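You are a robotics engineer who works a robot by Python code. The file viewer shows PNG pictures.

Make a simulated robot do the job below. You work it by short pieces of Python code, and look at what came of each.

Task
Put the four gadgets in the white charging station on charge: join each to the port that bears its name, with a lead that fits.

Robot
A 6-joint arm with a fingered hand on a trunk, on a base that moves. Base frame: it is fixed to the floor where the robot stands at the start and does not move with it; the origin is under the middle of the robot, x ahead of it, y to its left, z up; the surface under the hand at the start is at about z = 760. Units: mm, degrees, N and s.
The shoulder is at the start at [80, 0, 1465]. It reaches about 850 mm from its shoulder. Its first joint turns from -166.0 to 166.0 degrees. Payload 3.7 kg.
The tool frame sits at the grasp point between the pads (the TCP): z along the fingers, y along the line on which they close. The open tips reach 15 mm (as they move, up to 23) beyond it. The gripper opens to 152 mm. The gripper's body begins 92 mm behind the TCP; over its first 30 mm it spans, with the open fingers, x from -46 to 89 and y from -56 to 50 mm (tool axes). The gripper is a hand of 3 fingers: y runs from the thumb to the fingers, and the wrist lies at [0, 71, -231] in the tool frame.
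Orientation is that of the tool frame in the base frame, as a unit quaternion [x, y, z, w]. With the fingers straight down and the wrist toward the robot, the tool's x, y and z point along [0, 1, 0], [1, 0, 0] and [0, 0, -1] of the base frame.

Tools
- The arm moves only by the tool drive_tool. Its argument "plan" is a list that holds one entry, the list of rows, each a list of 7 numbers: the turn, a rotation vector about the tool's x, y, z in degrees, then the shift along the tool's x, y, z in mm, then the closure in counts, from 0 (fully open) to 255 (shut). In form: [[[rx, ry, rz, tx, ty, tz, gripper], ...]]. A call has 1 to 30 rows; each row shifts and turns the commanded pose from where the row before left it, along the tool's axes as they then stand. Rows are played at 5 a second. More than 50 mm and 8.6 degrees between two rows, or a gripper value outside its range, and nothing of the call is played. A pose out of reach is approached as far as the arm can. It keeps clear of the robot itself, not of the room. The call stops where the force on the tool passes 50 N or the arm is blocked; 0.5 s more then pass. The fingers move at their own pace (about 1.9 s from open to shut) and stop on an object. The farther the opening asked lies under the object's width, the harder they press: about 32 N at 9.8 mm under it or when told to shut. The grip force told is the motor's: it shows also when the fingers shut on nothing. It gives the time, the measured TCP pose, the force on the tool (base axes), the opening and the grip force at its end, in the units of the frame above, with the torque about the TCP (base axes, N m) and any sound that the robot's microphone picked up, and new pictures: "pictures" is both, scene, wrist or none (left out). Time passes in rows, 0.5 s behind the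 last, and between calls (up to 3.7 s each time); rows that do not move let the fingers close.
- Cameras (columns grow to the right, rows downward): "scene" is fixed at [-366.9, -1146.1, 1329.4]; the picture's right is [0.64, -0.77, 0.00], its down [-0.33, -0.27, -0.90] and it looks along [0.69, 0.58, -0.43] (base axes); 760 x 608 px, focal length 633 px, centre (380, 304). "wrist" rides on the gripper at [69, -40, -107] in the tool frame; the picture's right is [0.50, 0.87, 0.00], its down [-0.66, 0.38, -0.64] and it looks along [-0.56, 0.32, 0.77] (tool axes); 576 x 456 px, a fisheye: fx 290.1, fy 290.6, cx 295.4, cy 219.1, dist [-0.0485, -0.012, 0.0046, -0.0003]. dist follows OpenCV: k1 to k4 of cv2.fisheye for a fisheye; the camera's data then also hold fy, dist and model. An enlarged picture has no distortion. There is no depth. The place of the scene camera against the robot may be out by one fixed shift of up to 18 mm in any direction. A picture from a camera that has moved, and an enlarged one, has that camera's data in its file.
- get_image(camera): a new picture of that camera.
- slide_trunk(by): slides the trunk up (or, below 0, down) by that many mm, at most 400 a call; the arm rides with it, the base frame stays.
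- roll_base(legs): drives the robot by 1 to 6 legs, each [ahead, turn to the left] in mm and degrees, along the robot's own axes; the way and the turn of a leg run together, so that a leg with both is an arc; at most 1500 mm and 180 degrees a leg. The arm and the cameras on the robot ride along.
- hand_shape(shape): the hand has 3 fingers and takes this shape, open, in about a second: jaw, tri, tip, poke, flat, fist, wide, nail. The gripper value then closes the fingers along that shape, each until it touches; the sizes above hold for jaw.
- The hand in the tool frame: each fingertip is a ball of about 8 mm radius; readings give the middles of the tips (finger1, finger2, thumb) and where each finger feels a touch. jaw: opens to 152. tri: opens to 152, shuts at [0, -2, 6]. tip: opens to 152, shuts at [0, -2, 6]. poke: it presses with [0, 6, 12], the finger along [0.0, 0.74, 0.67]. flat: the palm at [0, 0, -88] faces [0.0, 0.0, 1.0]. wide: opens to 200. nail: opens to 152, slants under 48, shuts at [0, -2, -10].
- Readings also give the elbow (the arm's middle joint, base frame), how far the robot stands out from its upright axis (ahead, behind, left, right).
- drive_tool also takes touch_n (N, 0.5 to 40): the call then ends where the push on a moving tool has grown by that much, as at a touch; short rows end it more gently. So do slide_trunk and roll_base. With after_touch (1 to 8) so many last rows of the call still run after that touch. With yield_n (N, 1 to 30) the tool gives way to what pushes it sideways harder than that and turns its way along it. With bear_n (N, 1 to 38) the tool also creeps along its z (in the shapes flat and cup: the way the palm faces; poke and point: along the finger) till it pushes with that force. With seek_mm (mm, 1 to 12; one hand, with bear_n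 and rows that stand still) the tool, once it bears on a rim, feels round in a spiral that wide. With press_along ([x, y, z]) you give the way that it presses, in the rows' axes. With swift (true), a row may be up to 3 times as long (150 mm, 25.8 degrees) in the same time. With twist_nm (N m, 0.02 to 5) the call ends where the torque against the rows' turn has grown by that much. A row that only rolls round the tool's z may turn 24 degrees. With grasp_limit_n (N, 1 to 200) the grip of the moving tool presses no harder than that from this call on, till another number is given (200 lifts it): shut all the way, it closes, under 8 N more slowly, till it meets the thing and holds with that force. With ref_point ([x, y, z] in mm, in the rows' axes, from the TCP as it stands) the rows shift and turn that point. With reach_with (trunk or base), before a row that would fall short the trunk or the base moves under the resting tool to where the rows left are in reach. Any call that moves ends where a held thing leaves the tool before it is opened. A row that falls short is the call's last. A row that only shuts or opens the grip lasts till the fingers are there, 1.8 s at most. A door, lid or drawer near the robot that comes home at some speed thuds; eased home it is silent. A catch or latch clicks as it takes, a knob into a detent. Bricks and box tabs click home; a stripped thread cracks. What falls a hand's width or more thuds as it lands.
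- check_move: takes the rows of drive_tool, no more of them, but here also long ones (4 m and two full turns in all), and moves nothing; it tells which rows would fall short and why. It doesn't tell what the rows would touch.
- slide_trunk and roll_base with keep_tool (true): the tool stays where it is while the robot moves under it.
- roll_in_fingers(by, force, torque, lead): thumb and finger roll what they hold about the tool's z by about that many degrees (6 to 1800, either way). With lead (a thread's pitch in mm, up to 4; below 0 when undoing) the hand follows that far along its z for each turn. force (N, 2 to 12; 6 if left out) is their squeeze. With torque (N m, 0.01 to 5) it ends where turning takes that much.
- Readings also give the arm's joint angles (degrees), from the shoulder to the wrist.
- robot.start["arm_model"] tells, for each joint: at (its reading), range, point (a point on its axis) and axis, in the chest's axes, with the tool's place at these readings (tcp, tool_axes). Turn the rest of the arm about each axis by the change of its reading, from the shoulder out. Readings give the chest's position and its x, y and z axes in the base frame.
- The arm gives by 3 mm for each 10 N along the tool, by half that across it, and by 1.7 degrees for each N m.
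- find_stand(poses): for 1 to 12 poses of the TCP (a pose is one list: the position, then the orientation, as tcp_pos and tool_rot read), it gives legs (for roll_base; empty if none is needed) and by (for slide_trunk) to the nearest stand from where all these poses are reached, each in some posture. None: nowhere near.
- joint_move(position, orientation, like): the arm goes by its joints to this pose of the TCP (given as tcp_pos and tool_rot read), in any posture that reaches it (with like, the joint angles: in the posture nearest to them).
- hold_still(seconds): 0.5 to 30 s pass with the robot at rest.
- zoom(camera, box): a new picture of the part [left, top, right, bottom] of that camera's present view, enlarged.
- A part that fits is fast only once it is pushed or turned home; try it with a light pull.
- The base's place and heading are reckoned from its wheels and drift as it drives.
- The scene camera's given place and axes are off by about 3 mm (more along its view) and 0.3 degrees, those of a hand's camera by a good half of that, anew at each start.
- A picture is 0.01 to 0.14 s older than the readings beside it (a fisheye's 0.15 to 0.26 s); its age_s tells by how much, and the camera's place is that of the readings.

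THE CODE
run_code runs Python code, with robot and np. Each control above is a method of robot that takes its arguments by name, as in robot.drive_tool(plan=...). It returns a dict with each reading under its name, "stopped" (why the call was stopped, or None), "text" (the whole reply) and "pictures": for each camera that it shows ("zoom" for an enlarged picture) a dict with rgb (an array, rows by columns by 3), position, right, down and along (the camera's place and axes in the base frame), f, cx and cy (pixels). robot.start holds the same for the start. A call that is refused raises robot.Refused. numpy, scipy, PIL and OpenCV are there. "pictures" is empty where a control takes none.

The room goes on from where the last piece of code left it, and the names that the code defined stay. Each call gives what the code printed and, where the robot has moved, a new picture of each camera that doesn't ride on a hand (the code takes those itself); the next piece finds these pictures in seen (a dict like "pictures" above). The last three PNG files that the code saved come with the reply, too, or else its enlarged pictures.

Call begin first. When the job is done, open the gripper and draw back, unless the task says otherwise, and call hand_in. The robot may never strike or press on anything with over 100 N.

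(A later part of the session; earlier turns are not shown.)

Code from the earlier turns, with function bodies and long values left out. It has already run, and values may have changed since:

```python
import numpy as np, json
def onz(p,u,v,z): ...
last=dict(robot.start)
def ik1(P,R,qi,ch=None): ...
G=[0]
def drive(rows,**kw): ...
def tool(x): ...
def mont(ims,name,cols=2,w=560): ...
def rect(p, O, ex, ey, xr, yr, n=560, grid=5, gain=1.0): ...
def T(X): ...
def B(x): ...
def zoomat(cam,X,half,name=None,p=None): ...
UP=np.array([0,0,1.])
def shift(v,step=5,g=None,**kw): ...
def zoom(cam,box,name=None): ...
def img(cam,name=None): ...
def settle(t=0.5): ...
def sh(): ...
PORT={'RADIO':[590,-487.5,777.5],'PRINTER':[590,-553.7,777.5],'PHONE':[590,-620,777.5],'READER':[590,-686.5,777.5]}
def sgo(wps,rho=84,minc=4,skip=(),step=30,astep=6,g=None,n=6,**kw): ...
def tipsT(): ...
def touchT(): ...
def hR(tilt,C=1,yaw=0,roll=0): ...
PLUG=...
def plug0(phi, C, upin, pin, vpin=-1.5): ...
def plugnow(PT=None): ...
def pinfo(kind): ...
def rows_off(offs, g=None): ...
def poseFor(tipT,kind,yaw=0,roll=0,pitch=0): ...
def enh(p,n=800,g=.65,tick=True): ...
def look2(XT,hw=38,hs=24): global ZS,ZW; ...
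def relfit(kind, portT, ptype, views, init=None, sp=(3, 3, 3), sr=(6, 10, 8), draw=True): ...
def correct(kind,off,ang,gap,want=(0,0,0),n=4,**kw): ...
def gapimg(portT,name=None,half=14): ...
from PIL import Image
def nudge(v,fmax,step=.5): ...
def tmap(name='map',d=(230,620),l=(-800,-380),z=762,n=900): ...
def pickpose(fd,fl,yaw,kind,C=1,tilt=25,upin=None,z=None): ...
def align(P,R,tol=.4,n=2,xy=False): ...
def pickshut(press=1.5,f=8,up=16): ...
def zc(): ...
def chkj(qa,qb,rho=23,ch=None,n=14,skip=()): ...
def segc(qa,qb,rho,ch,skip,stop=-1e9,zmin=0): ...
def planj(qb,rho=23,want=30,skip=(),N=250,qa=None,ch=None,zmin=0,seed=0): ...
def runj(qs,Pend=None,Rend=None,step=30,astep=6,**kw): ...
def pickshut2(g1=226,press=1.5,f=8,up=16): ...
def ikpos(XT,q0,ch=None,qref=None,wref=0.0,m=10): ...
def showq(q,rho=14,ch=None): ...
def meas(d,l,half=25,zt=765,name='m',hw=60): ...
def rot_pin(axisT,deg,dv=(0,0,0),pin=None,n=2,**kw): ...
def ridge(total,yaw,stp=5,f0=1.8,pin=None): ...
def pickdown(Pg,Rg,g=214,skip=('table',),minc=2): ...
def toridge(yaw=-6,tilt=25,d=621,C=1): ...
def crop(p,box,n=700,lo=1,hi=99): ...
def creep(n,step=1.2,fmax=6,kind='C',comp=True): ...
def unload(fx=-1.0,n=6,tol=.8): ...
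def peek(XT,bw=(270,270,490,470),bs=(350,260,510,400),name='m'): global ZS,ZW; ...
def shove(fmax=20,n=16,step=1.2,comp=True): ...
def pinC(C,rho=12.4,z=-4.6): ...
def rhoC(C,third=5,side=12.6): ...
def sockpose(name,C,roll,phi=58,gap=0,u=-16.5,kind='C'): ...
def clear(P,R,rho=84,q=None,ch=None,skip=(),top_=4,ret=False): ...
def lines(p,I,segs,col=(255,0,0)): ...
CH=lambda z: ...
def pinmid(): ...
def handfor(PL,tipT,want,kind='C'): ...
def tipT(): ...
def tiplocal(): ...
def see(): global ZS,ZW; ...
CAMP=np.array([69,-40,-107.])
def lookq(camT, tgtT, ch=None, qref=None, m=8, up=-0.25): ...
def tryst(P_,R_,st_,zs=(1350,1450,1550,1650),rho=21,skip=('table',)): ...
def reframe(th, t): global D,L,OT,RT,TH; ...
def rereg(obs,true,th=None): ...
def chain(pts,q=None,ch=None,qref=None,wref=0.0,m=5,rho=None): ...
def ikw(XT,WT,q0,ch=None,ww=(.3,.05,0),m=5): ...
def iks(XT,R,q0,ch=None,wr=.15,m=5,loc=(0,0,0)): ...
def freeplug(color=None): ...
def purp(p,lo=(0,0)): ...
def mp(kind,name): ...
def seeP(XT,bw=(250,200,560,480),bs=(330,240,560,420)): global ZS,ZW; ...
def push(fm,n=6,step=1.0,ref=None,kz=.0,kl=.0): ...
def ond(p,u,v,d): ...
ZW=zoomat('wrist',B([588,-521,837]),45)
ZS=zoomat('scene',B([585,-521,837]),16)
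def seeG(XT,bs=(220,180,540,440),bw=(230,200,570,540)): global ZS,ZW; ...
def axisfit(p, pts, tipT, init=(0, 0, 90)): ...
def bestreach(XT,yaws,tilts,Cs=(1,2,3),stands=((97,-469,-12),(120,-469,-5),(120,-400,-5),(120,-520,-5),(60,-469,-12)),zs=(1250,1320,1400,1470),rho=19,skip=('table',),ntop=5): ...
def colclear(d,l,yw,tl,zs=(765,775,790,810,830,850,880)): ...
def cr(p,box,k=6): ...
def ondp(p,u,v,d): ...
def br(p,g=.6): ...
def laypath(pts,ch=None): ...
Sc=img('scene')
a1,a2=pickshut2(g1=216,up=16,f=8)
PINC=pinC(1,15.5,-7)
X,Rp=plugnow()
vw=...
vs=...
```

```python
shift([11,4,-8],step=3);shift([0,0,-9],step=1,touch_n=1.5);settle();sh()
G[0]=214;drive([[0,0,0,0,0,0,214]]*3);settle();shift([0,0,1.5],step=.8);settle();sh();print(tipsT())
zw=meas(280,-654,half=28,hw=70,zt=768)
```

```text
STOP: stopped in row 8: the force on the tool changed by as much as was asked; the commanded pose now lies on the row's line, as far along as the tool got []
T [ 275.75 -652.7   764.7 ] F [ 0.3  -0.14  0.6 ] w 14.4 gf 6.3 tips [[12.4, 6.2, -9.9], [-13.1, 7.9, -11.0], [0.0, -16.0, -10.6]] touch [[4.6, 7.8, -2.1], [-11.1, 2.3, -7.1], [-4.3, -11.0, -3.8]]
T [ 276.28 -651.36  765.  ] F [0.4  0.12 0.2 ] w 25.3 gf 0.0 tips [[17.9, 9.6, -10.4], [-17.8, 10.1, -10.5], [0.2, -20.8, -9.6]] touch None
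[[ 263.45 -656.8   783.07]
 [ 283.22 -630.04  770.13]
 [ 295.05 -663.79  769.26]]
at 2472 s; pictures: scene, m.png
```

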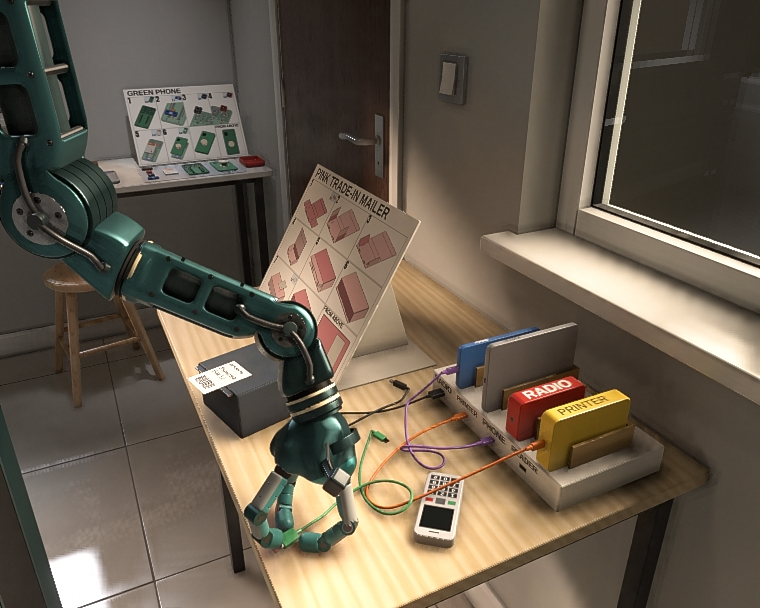

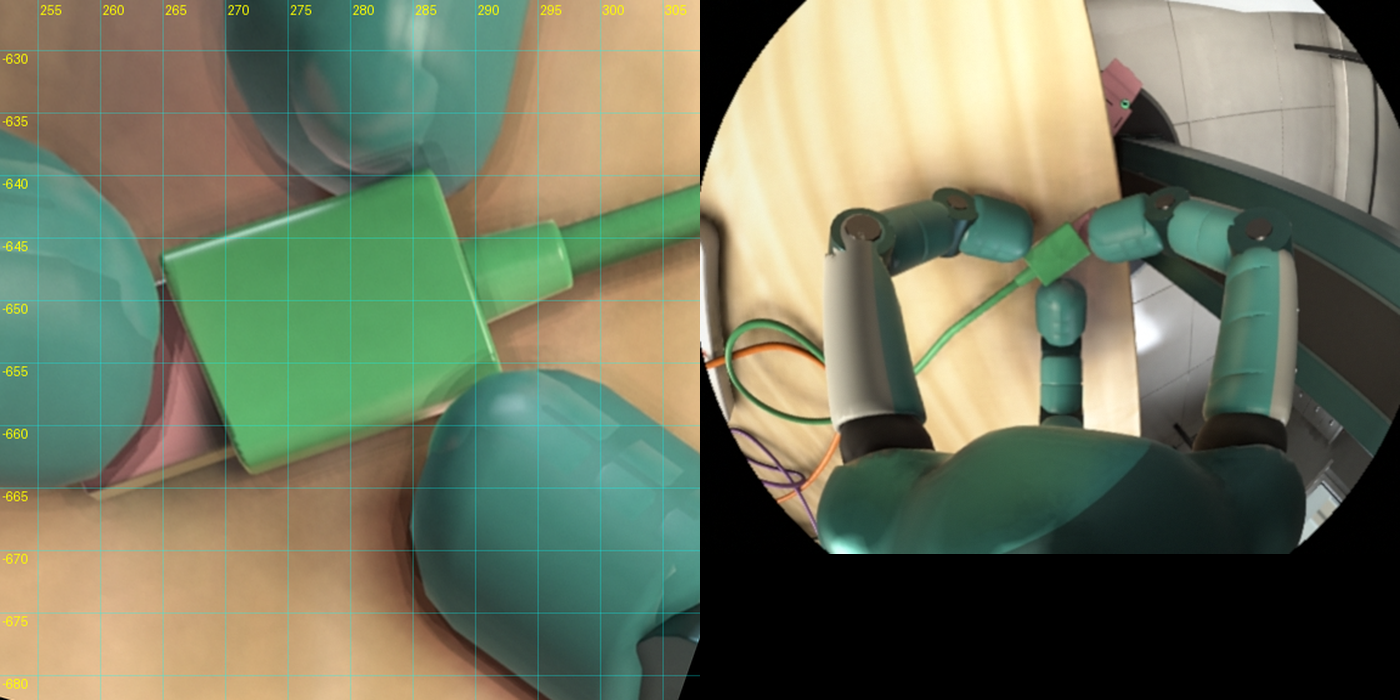

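```python
shift([0,0,2],step=1);shift([-3.2,-1.2,0],step=1.5);rot_pin([-.951,-.309,0],1.5,pin=pinC(1,20,-4));
G[0]=218;drive([[0,0,0,0,0,0,218]]*2);shift([0,0,-6],step=.7,touch_n=1.2);settle();sh();print(tipsT())
G[0]=255;drive([[0,0,0,0,0,0,255]]*8,grasp_limit_n=3.5);settle();sh();print(tipsT(),touchT())
mont([zoomat('wrist',tool([0,0,-5]),70),zoomat('scene',tool([0,0,-5]),28)],'a',w=700)
```

```text
STOP: stopped in row 7: the force on the tool changed by as much as was asked; the commanded pose now lies on the row's line, as far along as the tool got []
T [ 273.88 -654.23  765.5 ] F [0.14 0.25 0.72] w 22.2 gf 0.1 tips [[16.9, 10.0, -10.2], [-15.8, 9.1, -10.4], [-0.5, -19.5, -10.9]] touch [None, [-22.0, 6.8, -1.3], None]
[[ 261.06 -658.31  783.06]
 [ 280.34 -634.95  770.72]
 [ 292.56 -664.99  771.38]]
T [ 273.83 -654.14  765.5 ] F [0.19 0.22 0.72] w 13.1 gf 2.7 tips [[10.8, 6.6, -9.8], [-14.0, 8.7, -9.7], [-0.5, -15.9, -9.9]] touch [[4.5, 4.7, -2.8], [-11.1, 1.8, -7.0], [-4.6, -10.8, -3.4]]
[[ 266.79 -656.06  779.75]
 [ 279.28 -636.55  770.65]
 [ 289.51 -662.68  771.17]] [array([ 268.98, -653.86,  770.66]), array([ 281.57, -643.68,  767.97]), array([ 285.59, -657.37,  764.73])]
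at 2480 s; pictures: scene, a.png
```

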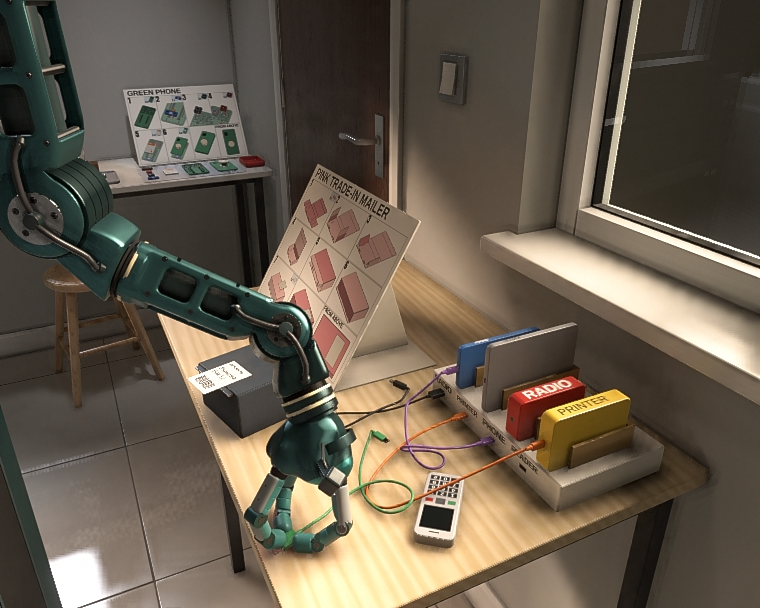

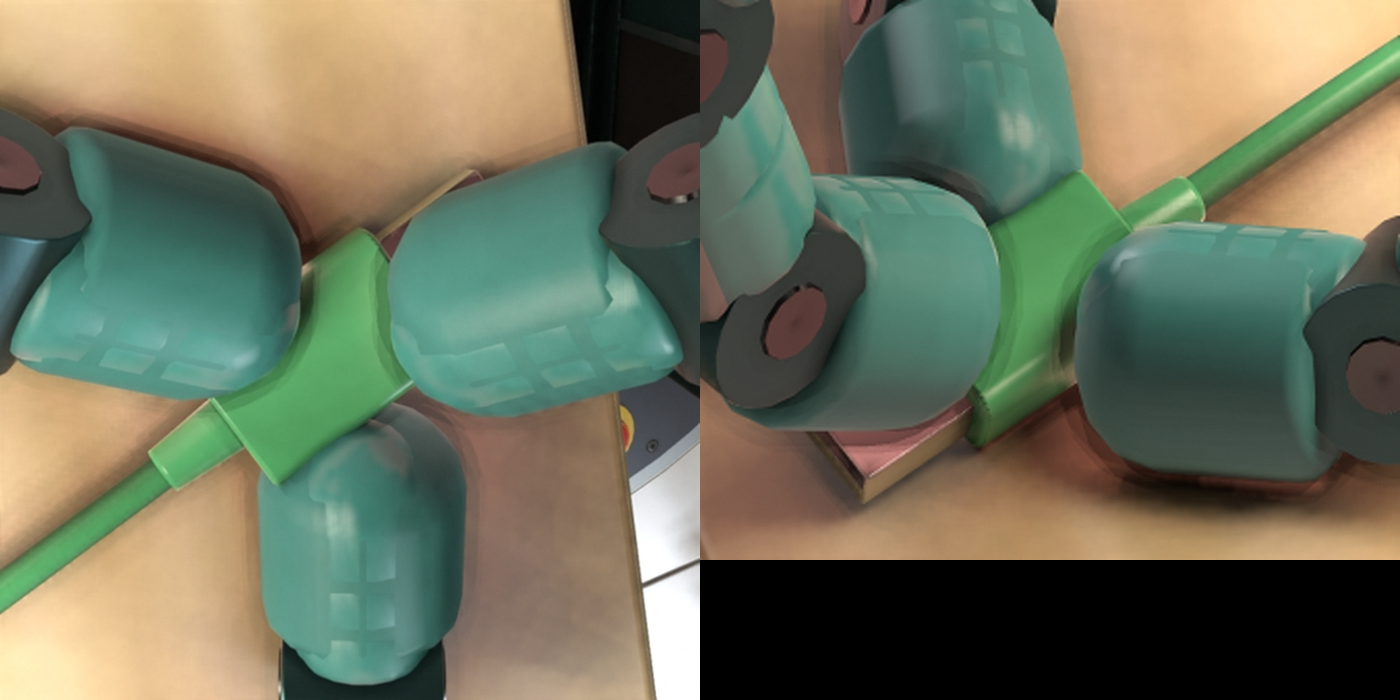

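```python
G[0]=210;drive([[0,0,0,0,0,0,210]]*3);shift([0,0,35],step=5);settle()
zw=meas(275,-654,half=28,hw=70,zt=768);zs_=zoomat('scene',B([275,-654,765]),20);enh(zs_).save('a.png')
```

```text
at 2484 s; pictures: scene, m.png, a.png
```

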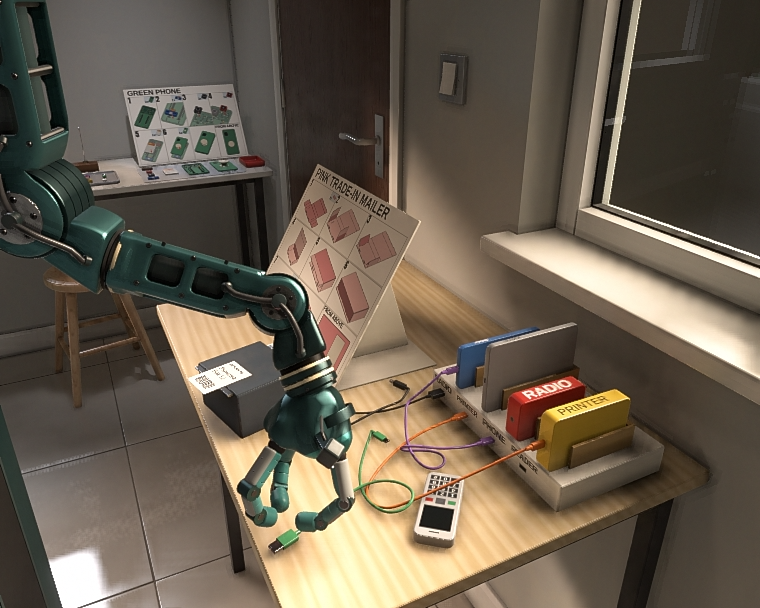

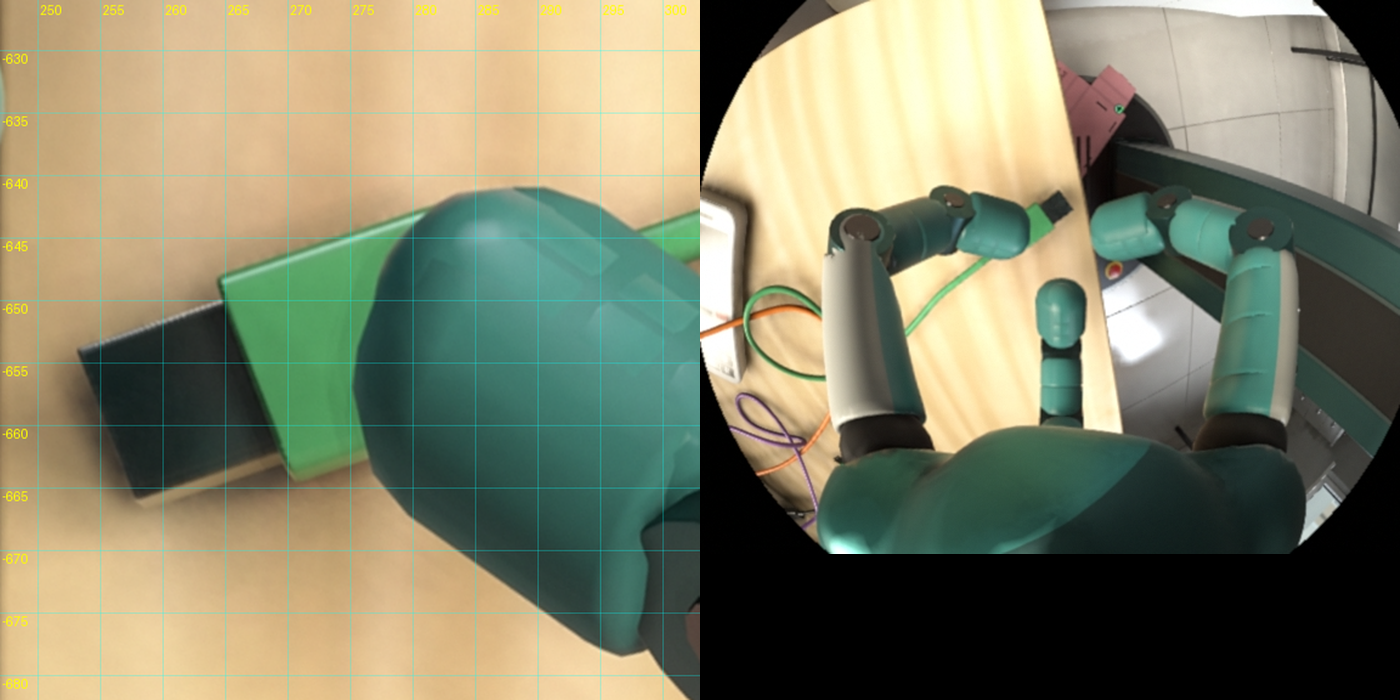

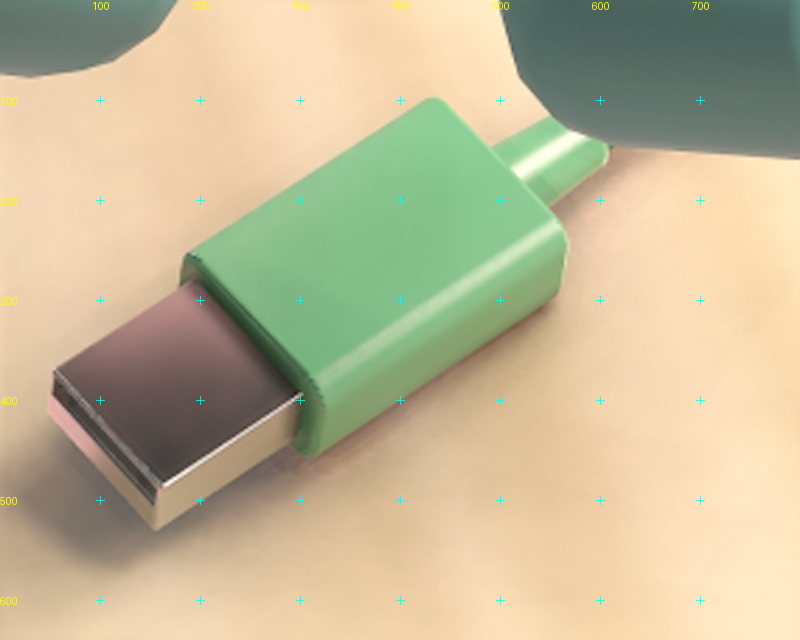

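```python
shift([15,0,40],step=10,g=230)
Rv=hR(55,2,yaw=-10);Pv=B([560,-640,865])
q=np.array(last['joint angles']);qv,e=ik1(Pv,Rv,np.array([15,2,0,80,-24,-65,-65.]));print(qv,e,clear(Pv,Rv,16,qv),T(Pv+Rv@CAMP))
qs,c=planj(qv,rho=16,want=35,zmin=860)
qa=np.array(last['joint angles'])
for qb in qs:
    for s_ in np.linspace(0,1,5)[1:]: showq(qa+(qb-qa)*s_,16)
    qa=qb
```

```text
[  3.12   4.27   0.    67.15 -45.32 -46.46 -23.11] 1.5017538446509514e-13 [(26.3, 'gRADIO', 'f2.0.0.0'), (42.3, 'gREADER', 'f1.0.0.7'), (51.7, 'pO2', 'f3.0.1.0'), (64.0, 'gPRINTER', 'f3.0.0.7')] [ 428.61 -616.97  861.04]
plan clear 26.1 [array([   5.,    1.,    0.,   95.,  -47.,  -59., -145.]), array([  3.,   4.,   0.,  67., -45., -46., -23.])] [array([ 434.32, -708.15,  938.43]), array([ 560., -640.,  865.])]
[  11.   -7.    0.   92.  -34.  -60. -157.] T [ 325. -671.  860.] z [-0.33 -0.23 -0.92] c1 [-0.89 -0.26  0.38] [(96.1, 'table', 'f2.0.1.0')]
[   9.   -4.    0.   93.  -38.  -59. -153.] T [ 362. -686.  884.] z [-0.25 -0.29 -0.92] c1 [-0.92 -0.22  0.32] [(113.0, 'handset', 'f3.0.0.0')]
[   7.   -2.    0.   94.  -43.  -59. -149.] T [ 398. -699.  910.] z [-0.17 -0.35 -0.92] c1 [-0.95 -0.18  0.25] [(128.5, 'handset', 'f2.0.1.0')]
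[   5.    1.    0.   95.  -47.  -59. -145.] T [ 434. -708.  938.] z [-0.09 -0.41 -0.91] c1 [-0.97 -0.16  0.17] [(138.4, 'gREADER', 'f2.1.1.0')]
[   5.    2.    0.   88.  -46.  -56. -114.] T [ 473. -674.  898.] z [ 0.15 -0.21 -0.97] c1 [-0.98  0.09 -0.17] [(86.9, 'gREADER', 'f2.1.1.0')]
[  4.   3.   0.  81. -46. -53. -84.] T [ 512. -648.  876.] z [ 0.41 -0.08 -0.91] c1 [-0.82  0.4  -0.41] [(51.8, 'gREADER', 'f2.1.1.0')]
[  4.   3.   0.  74. -46. -50. -53.] T [ 543. -636.  867.] z [ 0.65 -0.05 -0.76] c1 [-0.52  0.7  -0.49] [(35.6, 'gREADER', 'f2.1.0.3')]
[  3.   4.   0.  67. -45. -46. -23.] T [ 560. -640.  865.] z [ 0.81 -0.14 -0.57] c1 [-0.13  0.9  -0.41] [(26.3, 'gRADIO', 'f2.0.0.0')]
at 2486 s; pictures: scene
```

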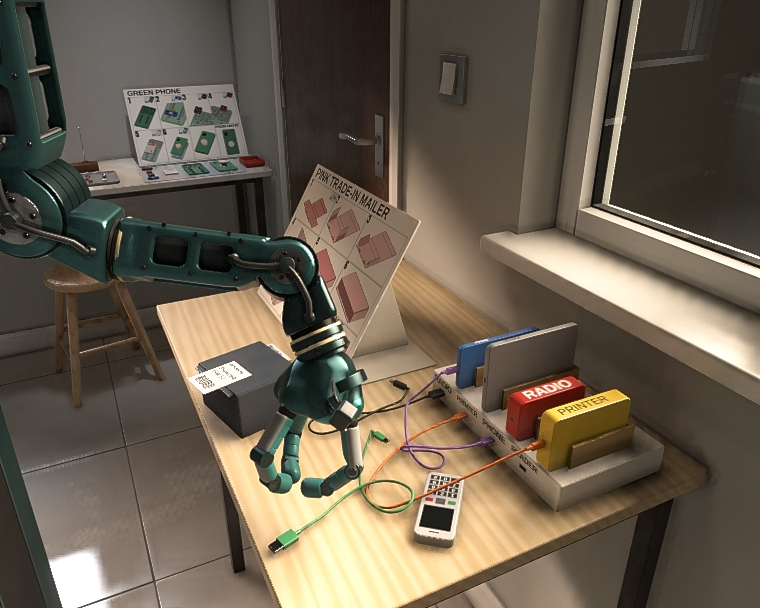

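```python
Rv=hR(55,2,yaw=-10);Pv=B([548,-622,880]);qv,e=ik1(Pv,Rv,qv);qs,c=planj(qv,rho=16,want=35,zmin=870);runj(qs,Pv,Rv,step=25)
Rv=hR(72,2,yaw=-14);Pv=B([548,-625,862]);sgo([(Pv,Rv)],rho=16,step=10,astep=3);settle();print(T(Pv+Rv@CAMP))
W=img('wrist');zp=zoomat('wrist',B(PORT['READER']),25,None,W)
I=rect(zp,B([590,0,0]),-L,UP,(672,702),(767,789),n=700,gain=2.2);I.save('a.png');Image.fromarray(W['rgb']).save('b.png')
```

```text
plan clear 29.8 [array([   9.,    2.,    0.,  106.,  -28.,  -63., -151.]), array([  0.,   0.,   0.,  76., -44., -52., -25.])] [array([ 472.92, -686.71,  985.35]), array([ 548., -622.,  880.])]
worst ((37.2, 'table', 'cam'), array([ 548., -625.,  862.])) ikerr 0.0 q [ -2.16   2.22   0.    54.17 -78.06 -37.94  25.46]
[ 425.31 -594.55  819.21]
at 2497 s; pictures: scene, a.png, b.png
```

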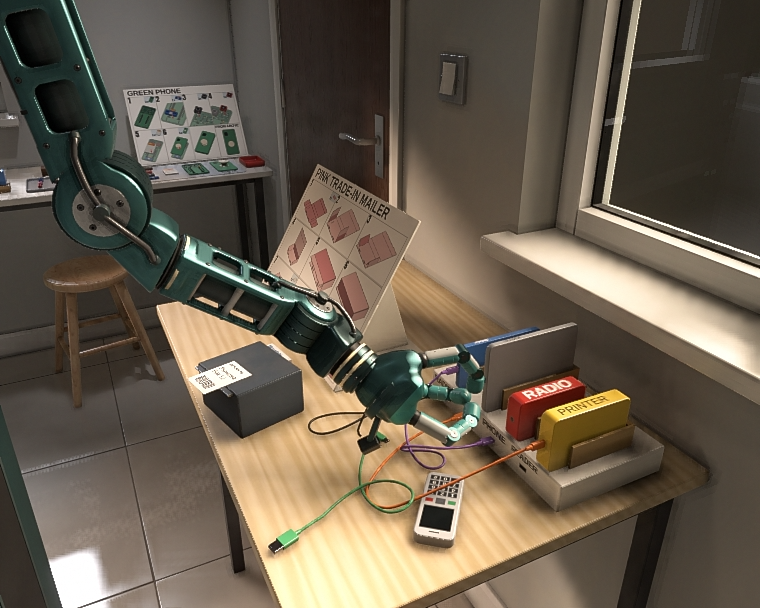

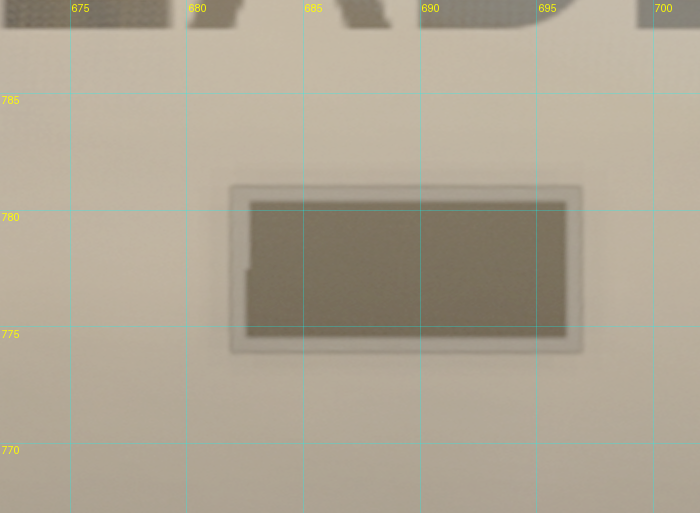

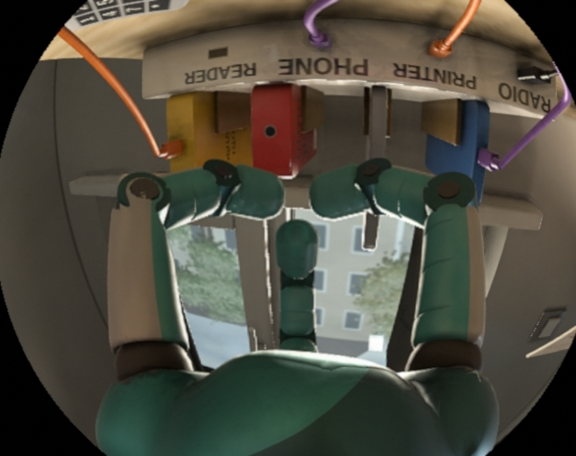

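```python
print(T(onz(Sc,0,0,760)) if 0 else '')
Pg,Rg=pickpose(267,-655.4,-160,'A',1,15,-16)
qg,e=ik1(Pg+[0,0,45],Rg,np.array([18,-8,0,80,-25,-45,-160.]));print(qg,e,ik1(Pg,Rg,qg))
shift([-25,0,50],step=12)
qs,c=planj(qg,rho=20,want=40,zmin=815)
qa=np.array(last['joint angles'])
for qb in qs:
    for s_ in np.linspace(0,1,5)[1:]: showq(qa+(qb-qa)*s_,16)
    qa=qb
```

```text
[  23.55  -13.78    0.     88.26  -18.83  -43.67 -170.01] 2.8896545258943895e-13 (array([  23.54,   -9.92,    0.  ,   73.88,  -23.59,  -33.85, -163.93]), np.float64(3.397659981489532e-13))
plan clear 20.1 [array([ 14., -11.,   0.,  86., -48., -32., -76.]), array([  24.,  -14.,    0.,   88.,  -19.,  -44., -170.])] [array([ 445.13, -642.09,  855.19]), array([ 273.44, -652.96,  805.19])]
[  3.  -9.   0.  81. -58. -39. -17.] T [ 511. -623.  894.] z [ 0.88 -0.14 -0.46] c1 [-0.16  0.82 -0.55] [(76.8, 'gREADER', 'f2.0.1.0')]
[  6. -10.   0.  83. -55. -37. -36.] T [ 492. -625.  878.] z [ 0.8  -0.07 -0.59] c1 [-0.38  0.71 -0.59] [(85.3, 'gREADER', 'f2.0.1.0')]
[ 10. -11.   0.  84. -51. -34. -56.] T [ 470. -631.  865.] z [ 0.7  -0.04 -0.71] c1 [-0.57  0.57 -0.59] [(79.7, 'handset', 'f1.0.0.3')]
[ 14. -11.   0.  86. -48. -32. -76.] T [ 445. -642.  855.] z [ 0.58 -0.04 -0.81] c1 [-0.74  0.4  -0.54] [(76.7, 'handset', 'f1.0.0.0')]
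[ 16. -12.   0.  87. -41. -35. -99.] T [ 399. -646.  830.] z [ 0.36 -0.03 -0.93] c1 [-0.9   0.26 -0.36] [(64.2, 'table', 'f1.0.1.0')]
[  19.  -13.    0.   87.  -33.  -38. -123.] T [ 352. -648.  814.] z [ 0.14 -0.03 -0.99] c1 [-0.99  0.09 -0.14] [(53.7, 'table', 'f1.0.0.0')]
[  21.  -13.    0.   88.  -26.  -41. -146.] T [ 309. -649.  807.] z [-0.07 -0.05 -1.  ] c1 [-0.99 -0.11  0.08] [(47.1, 'table', 'f2.0.0.0')]
[  24.  -14.    0.   88.  -19.  -44. -170.] T [ 273. -653.  805.] z [-0.24 -0.09 -0.97] c1 [-0.91 -0.33  0.26] [(44.3, 'table', 'f2.0.0.0')]
at 2499 s; pictures: scene
```

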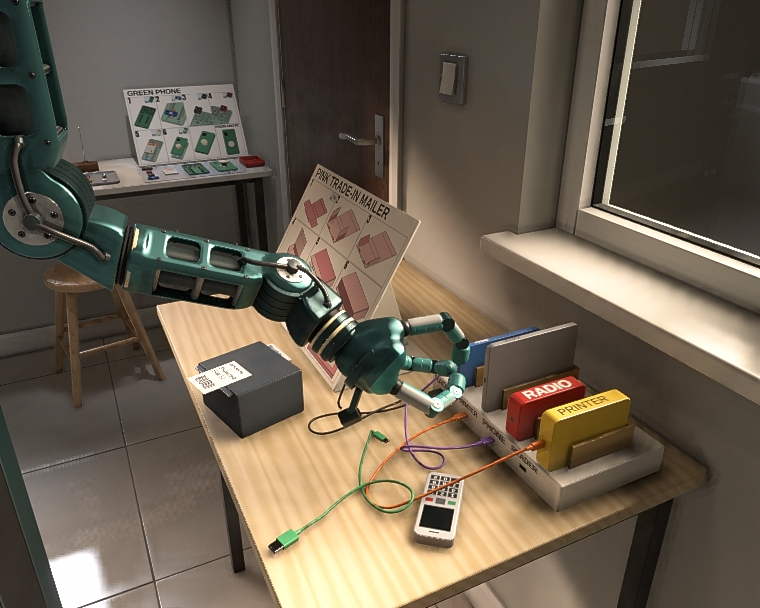

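```python
Ph,Rh=pickpose(267,-655.4,-160,'A',1,20,-16)
qh,e=ik1(Ph+[0,0,35],Rh,qg);print(qh,e);G[0]=212
runj([qs[0],qh],Ph+[0,0,35],Rh,step=25);settle()
zw=meas(275,-654,half=28,hw=70,zt=768)
```

```text
[  19.    -10.96    0.     82.95  -26.26  -46.26 -163.1 ] 3.3073291465534077e-13
at 2509 s; pictures: scene, m.png
```

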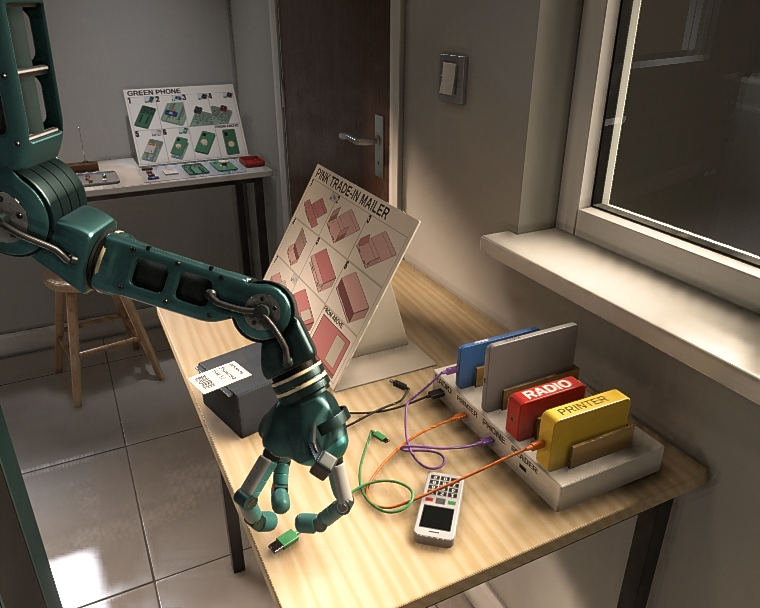

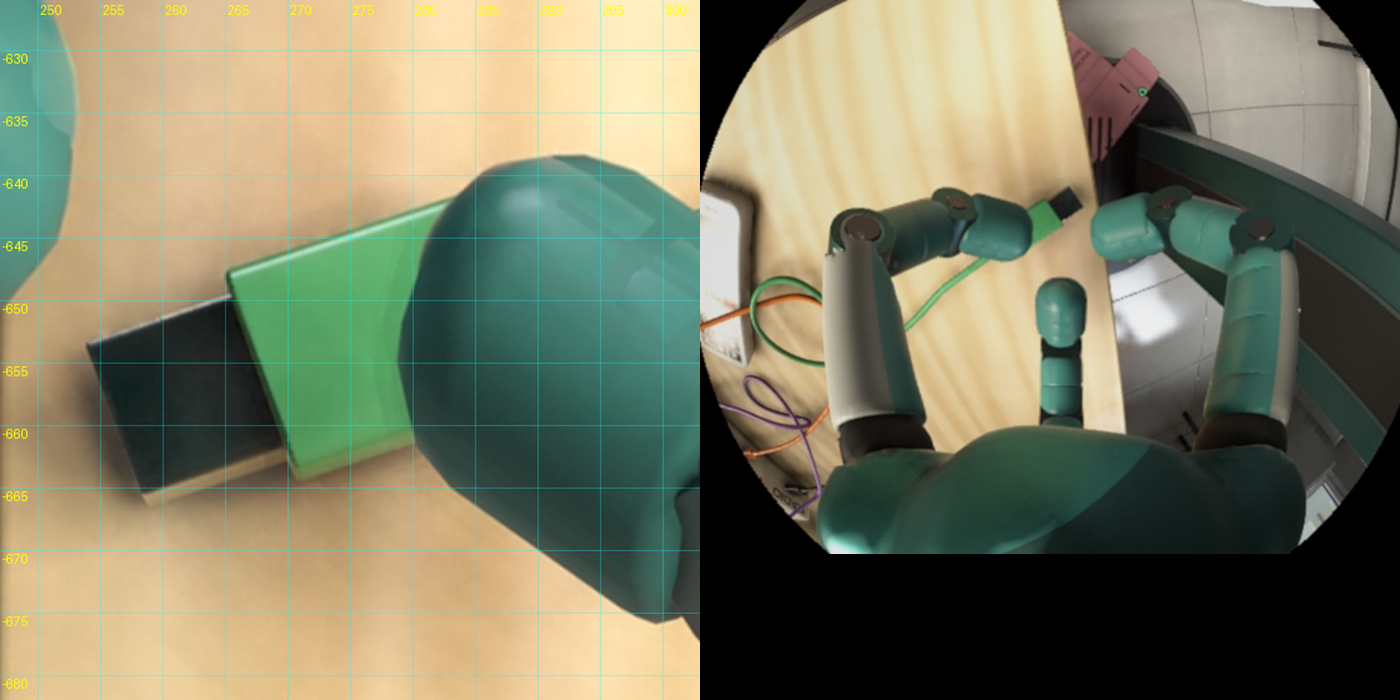

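```python
Pg,Rg=pickpose(267.5,-654.3,-161,'A',1,15,-16.3)
a1=pickdown(Pg,Rg,g=212);print(tipsT())
G[0]=220;drive([[0,0,0,0,0,0,220]]*3,grasp_limit_n=4);shift([0,0,-3],step=.6,touch_n=1.5);settle();sh();print(tipsT())
G[0]=255;drive([[0,0,0,0,0,0,255]]*7,grasp_limit_n=4);settle();sh();print(tipsT(),touchT())
mont([zoomat('wrist',tool([0,0,-5]),70),zoomat('scene',tool([0,0,-5]),28)],'a',w=700)
```

```text
worst ((73.7, 'handset', 'f3.1.1.0'), array([ 274.34, -651.94,  774.17])) ikerr 0.0 q [  22.97  -11.14    0.     78.53  -22.9   -37.57 -163.99]
STOP: stopped in row 9: the force on the tool changed by as much as was asked; the commanded pose now lies on the row's line, as far along as the tool got []
T [ 274.42 -652.89  761.4 ] F [0.28 0.13 1.96] w 25.8 gf 0.1 tips [[17.6, 11.3, -10.4], [-18.4, 11.0, -9.7], [-0.3, -21.2, -10.0]] touch [None, None, [-4.5, -24.6, -1.4]]
err [ 0.08 -0.94  1.23]
[[ 257.58 -657.74  776.85]
 [ 280.32 -631.17  768.26]
 [ 292.68 -665.98  768.08]]
STOP: stopped in row 3: the force on the tool changed by as much as was asked; the commanded pose now lies on the row's line, as far along as the tool got []
T [ 275.41 -652.21  762.4 ] F [ 0.08 -0.44  0.94] w 18.7 gf 0.4 tips [[14.9, 7.3, -10.9], [-14.1, 8.3, -9.4], [0.4, -17.7, -10.6]] touch [[6.9, 9.8, -3.0], [-11.2, 2.5, -6.5], [-4.9, -15.6, -4.5]]
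[[ 263.34 -657.62  777.21]
 [ 280.51 -635.48  769.49]
 [ 290.81 -663.43  770.32]]
T [ 275.21 -652.1   762.3 ] F [-0.56 -0.13  1.33] w 17.9 gf 3.7 tips [[13.0, 8.7, -10.8], [-13.6, 8.0, -11.0], [0.4, -17.7, -10.6]] touch [[6.1, 7.9, -3.8], [-10.3, 1.0, -6.6], [-4.6, -12.2, -5.7]]
[[ 263.29 -655.18  776.78]
 [ 280.61 -635.82  771.01]
 [ 290.61 -663.32  770.22]] [array([ 266.49, -651.11,  768.39]), array([ 282.6 , -643.26,  766.54]), array([ 288.5 , -656.33,  765.14])]
at 2520 s; pictures: scene, a.png
```

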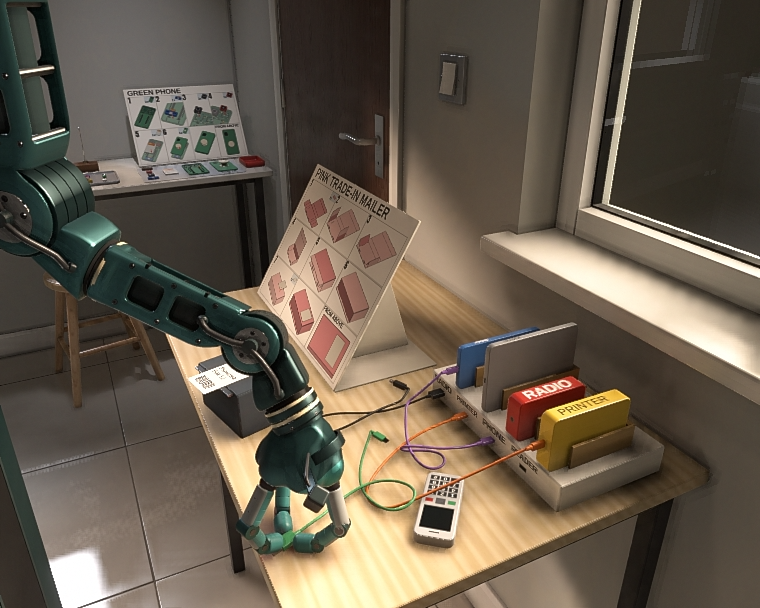

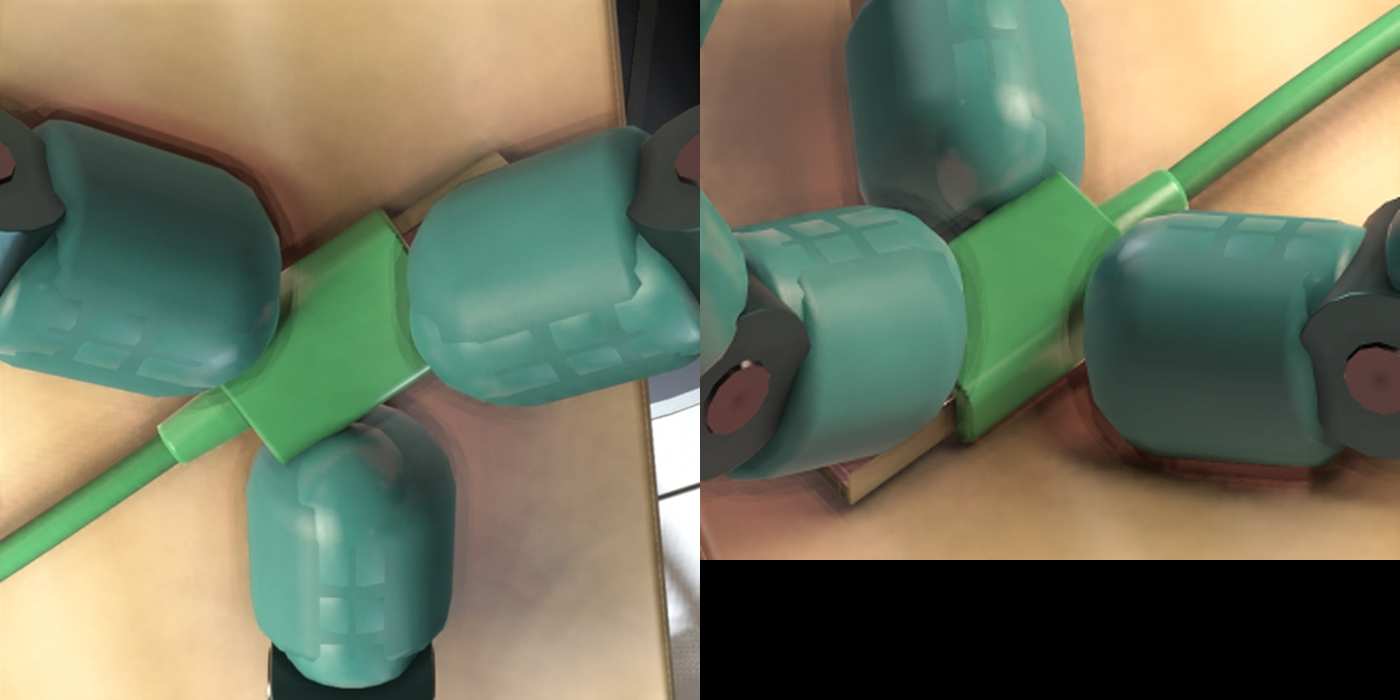

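```python
shift([0,0,-1],step=.5,grasp_limit_n=6);shift([8,3,16],step=3,grasp_limit_n=8);settle();sh();print(touchT())
PINC=pinC(1,16,-6);PLG=plug0(15,1,-16.5,PINC,1)
X,Rp=plugnow();look2(T(X+Rp@[-5,0,0]),hw=60,hs=28)
```

```text
T [ 282.72 -649.25  775.1 ] F [-0.45 -0.28 -0.15] w 17.2 gf 5.5 tips [[13.0, 8.7, -10.8], [-14.0, 7.9, -10.3], [0.0, -16.5, -11.5]] touch [[8.1, 4.6, -4.0], [-11.1, 2.1, -7.7], [-3.7, -11.0, -6.1]]
[array([ 275.22, -651.92,  781.37]), array([ 290.07, -639.  ,  780.37]), array([ 294.65, -653.32,  778.68])]
at 2524 s; pictures: scene, zw.png, zs.png
```

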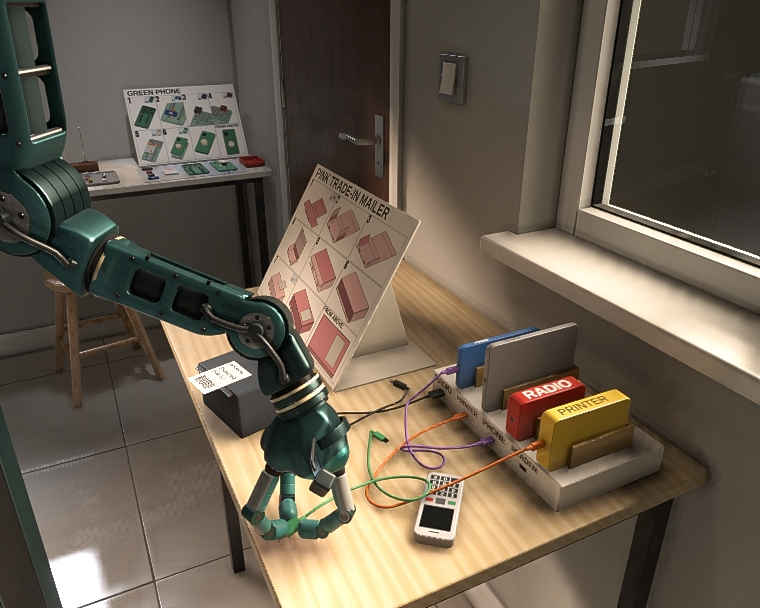

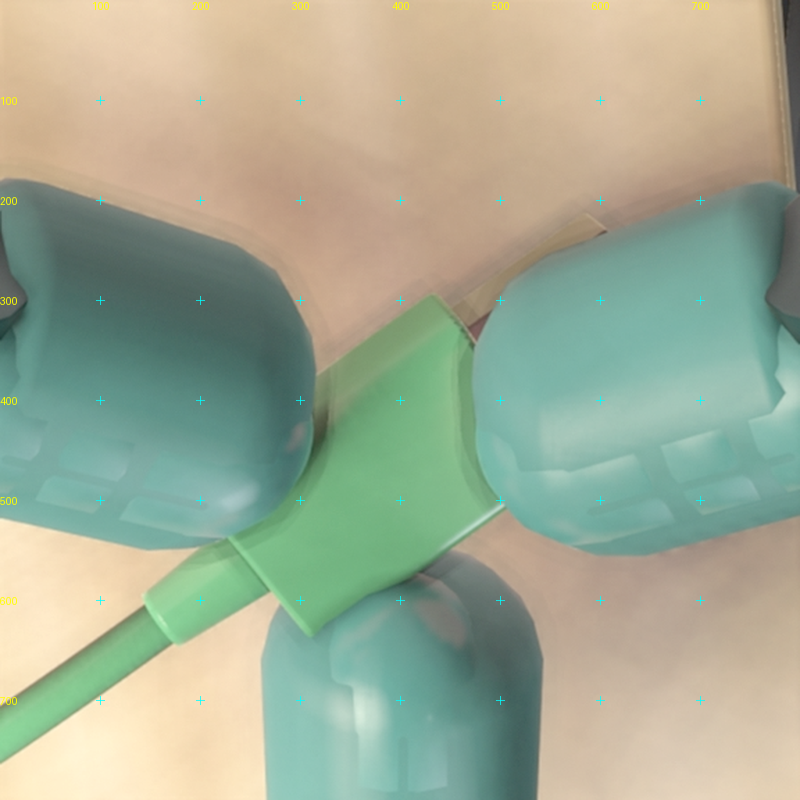

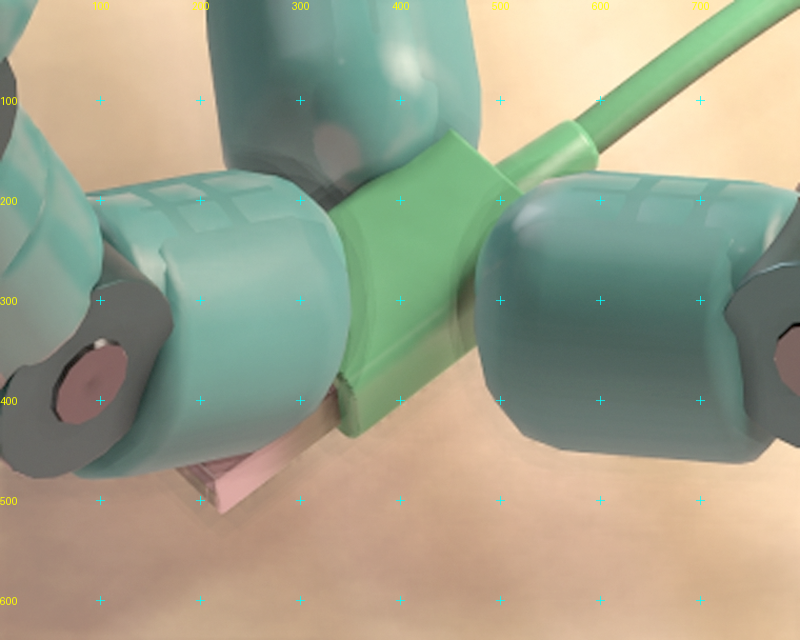

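```python
vw=(ZW,{},{'br_tr':(312,634),'M_tr':(500,503),'tip_tl':(607,231),'tip_bl':(588,212),'relief':(160,618),'bf_bl':(433,296),'sb_tl':(472,326)})
vs=(ZS,{},{'tip_tl':(215,481),'tip_bl':(222,513),'br_tr':(453,131),'bf_bl':(353,436),'relief':(586,142),'M_tr':(335,207),'L_bl':(335,424)})
PLG,off,ang=relfit('A',T(X),'A',[vw,vs],sr=(15,10,8));print(PLG[0])
```

```text
tip-port [-14.19  -2.69  -1.  ] yaw,pitch,roll [-164.53   -7.55   -2.38] maxres 3.7 camoff [array([-0.13,  0.16, -0.89]), array([ 1.88, -0.7 ,  0.45])]
[ 8.14  6.24 -0.69]
at 2524 s; pictures: m.png
```

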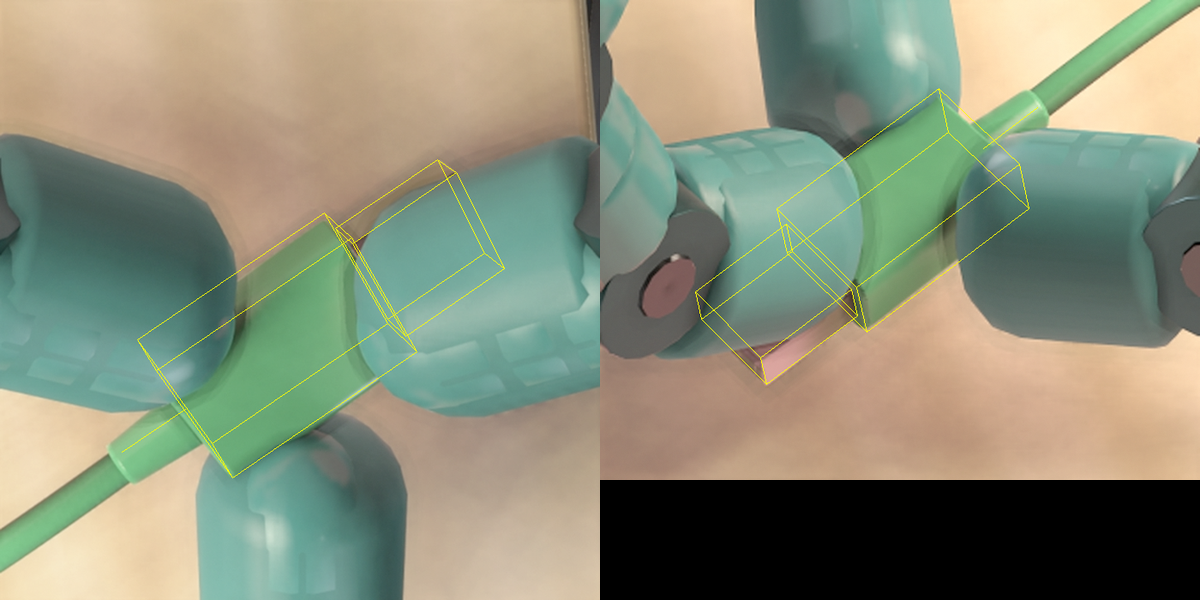

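```python
q=np.array(last['joint angles']);QQ=[]
for x,yw in (([295,-635,830],190),([320,-590,865],160),([365,-555,885],125),([420,-550,895],90),([470,-575,890],50),([510,-605,870],20),([530,-616,850],0)):
    q=iks(x,hR(22,1,yaw=yw),q,loc=PINC,m=6);QQ.append(q);showq(q,17)
```

```text
[  13.  -10.    0.   89.  -29.  -61. -152.] T [ 286. -637.  827.] z [-0.36 -0.05 -0.93] c1 [-0.92 -0.18  0.36] [(64.8, 'table', 'f3.0.0.0')]
[   5.   -4.    0.   91.  -32.  -88. -124.] T [ 311. -587.  862.] z [-0.34  0.15 -0.93] c1 [-0.88  0.29  0.37] [(99.6, 'table', 'f3.0.0.0')]
[   3.    5.    0.   85.  -27. -109.  -93.] T [ 359. -547.  882.] z [-0.2   0.32 -0.93] c1 [-0.57  0.74  0.37] [(117.2, 'disp2', 'f1.0.1.0')]
[   9.    4.    0.   91.  -10. -109.  -64.] T [ 420. -540.  892.] z [ 0.23  0.37 -0.9 ] c1 [-0.19  0.92  0.33] [(120.3, 'gREADER', 'f2.1.1.0')]
[  15.    9.    0.   81.   10. -109.  -24.] T [ 477. -568.  888.] z [ 0.46  0.23 -0.86] c1 [0.49 0.74 0.46] [(99.4, 'gREADER', 'f2.0.1.0')]
[  17.   23.    0.   55.   21. -103.    4.] T [ 519. -602.  868.] z [ 0.38  0.12 -0.92] c1 [0.85 0.33 0.4 ] [(33.2, 'gREADER', 'f1.1.0.7')]
[ 17.  26.   0.  46.  29. -90.  19.] T [ 540. -616.  848.] z [ 0.39 -0.   -0.92] c1 [0.92 0.01 0.39] [(16.8, 'gREADER', 'f1.1.1.0')]
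at 2524 s; pictures: none, as the robot has not moved
```

```python
runj(QQ[:4],step=8,astep=4);settle();sh();s1_=zoom('scene',[280,360,520,552])
if last['touch']:
    runj(QQ[4:6],step=8,astep=4);settle();sh()
mont([s1_,zoom('scene',[280,360,520,552]),img('wrist')],'a',w=700)
```

```text
T [ 419.97 -540.7   893.2 ] F [ 0.    0.14 -0.13] w 16.9 gf 5.3 tips [[13.0, 8.7, -10.8], [-12.3, 8.1, -11.1], [-0.2, -16.9, -11.2]] touch [[8.9, 5.1, -4.5], [-10.1, 2.1, -7.4], [-4.0, -12.0, -6.9]]
T [ 518.81 -601.87  868.2 ] F [0.67 0.17 0.07] w 16.6 gf 6.3 tips [[12.8, 6.8, -11.1], [-12.3, 8.1, -11.1], [-0.3, -16.0, -9.9]] touch [[8.1, 6.1, -4.3], [-8.8, 1.8, -8.2], [-3.5, -12.0, -7.7]]
at 2545 s; pictures: scene, a.png
```

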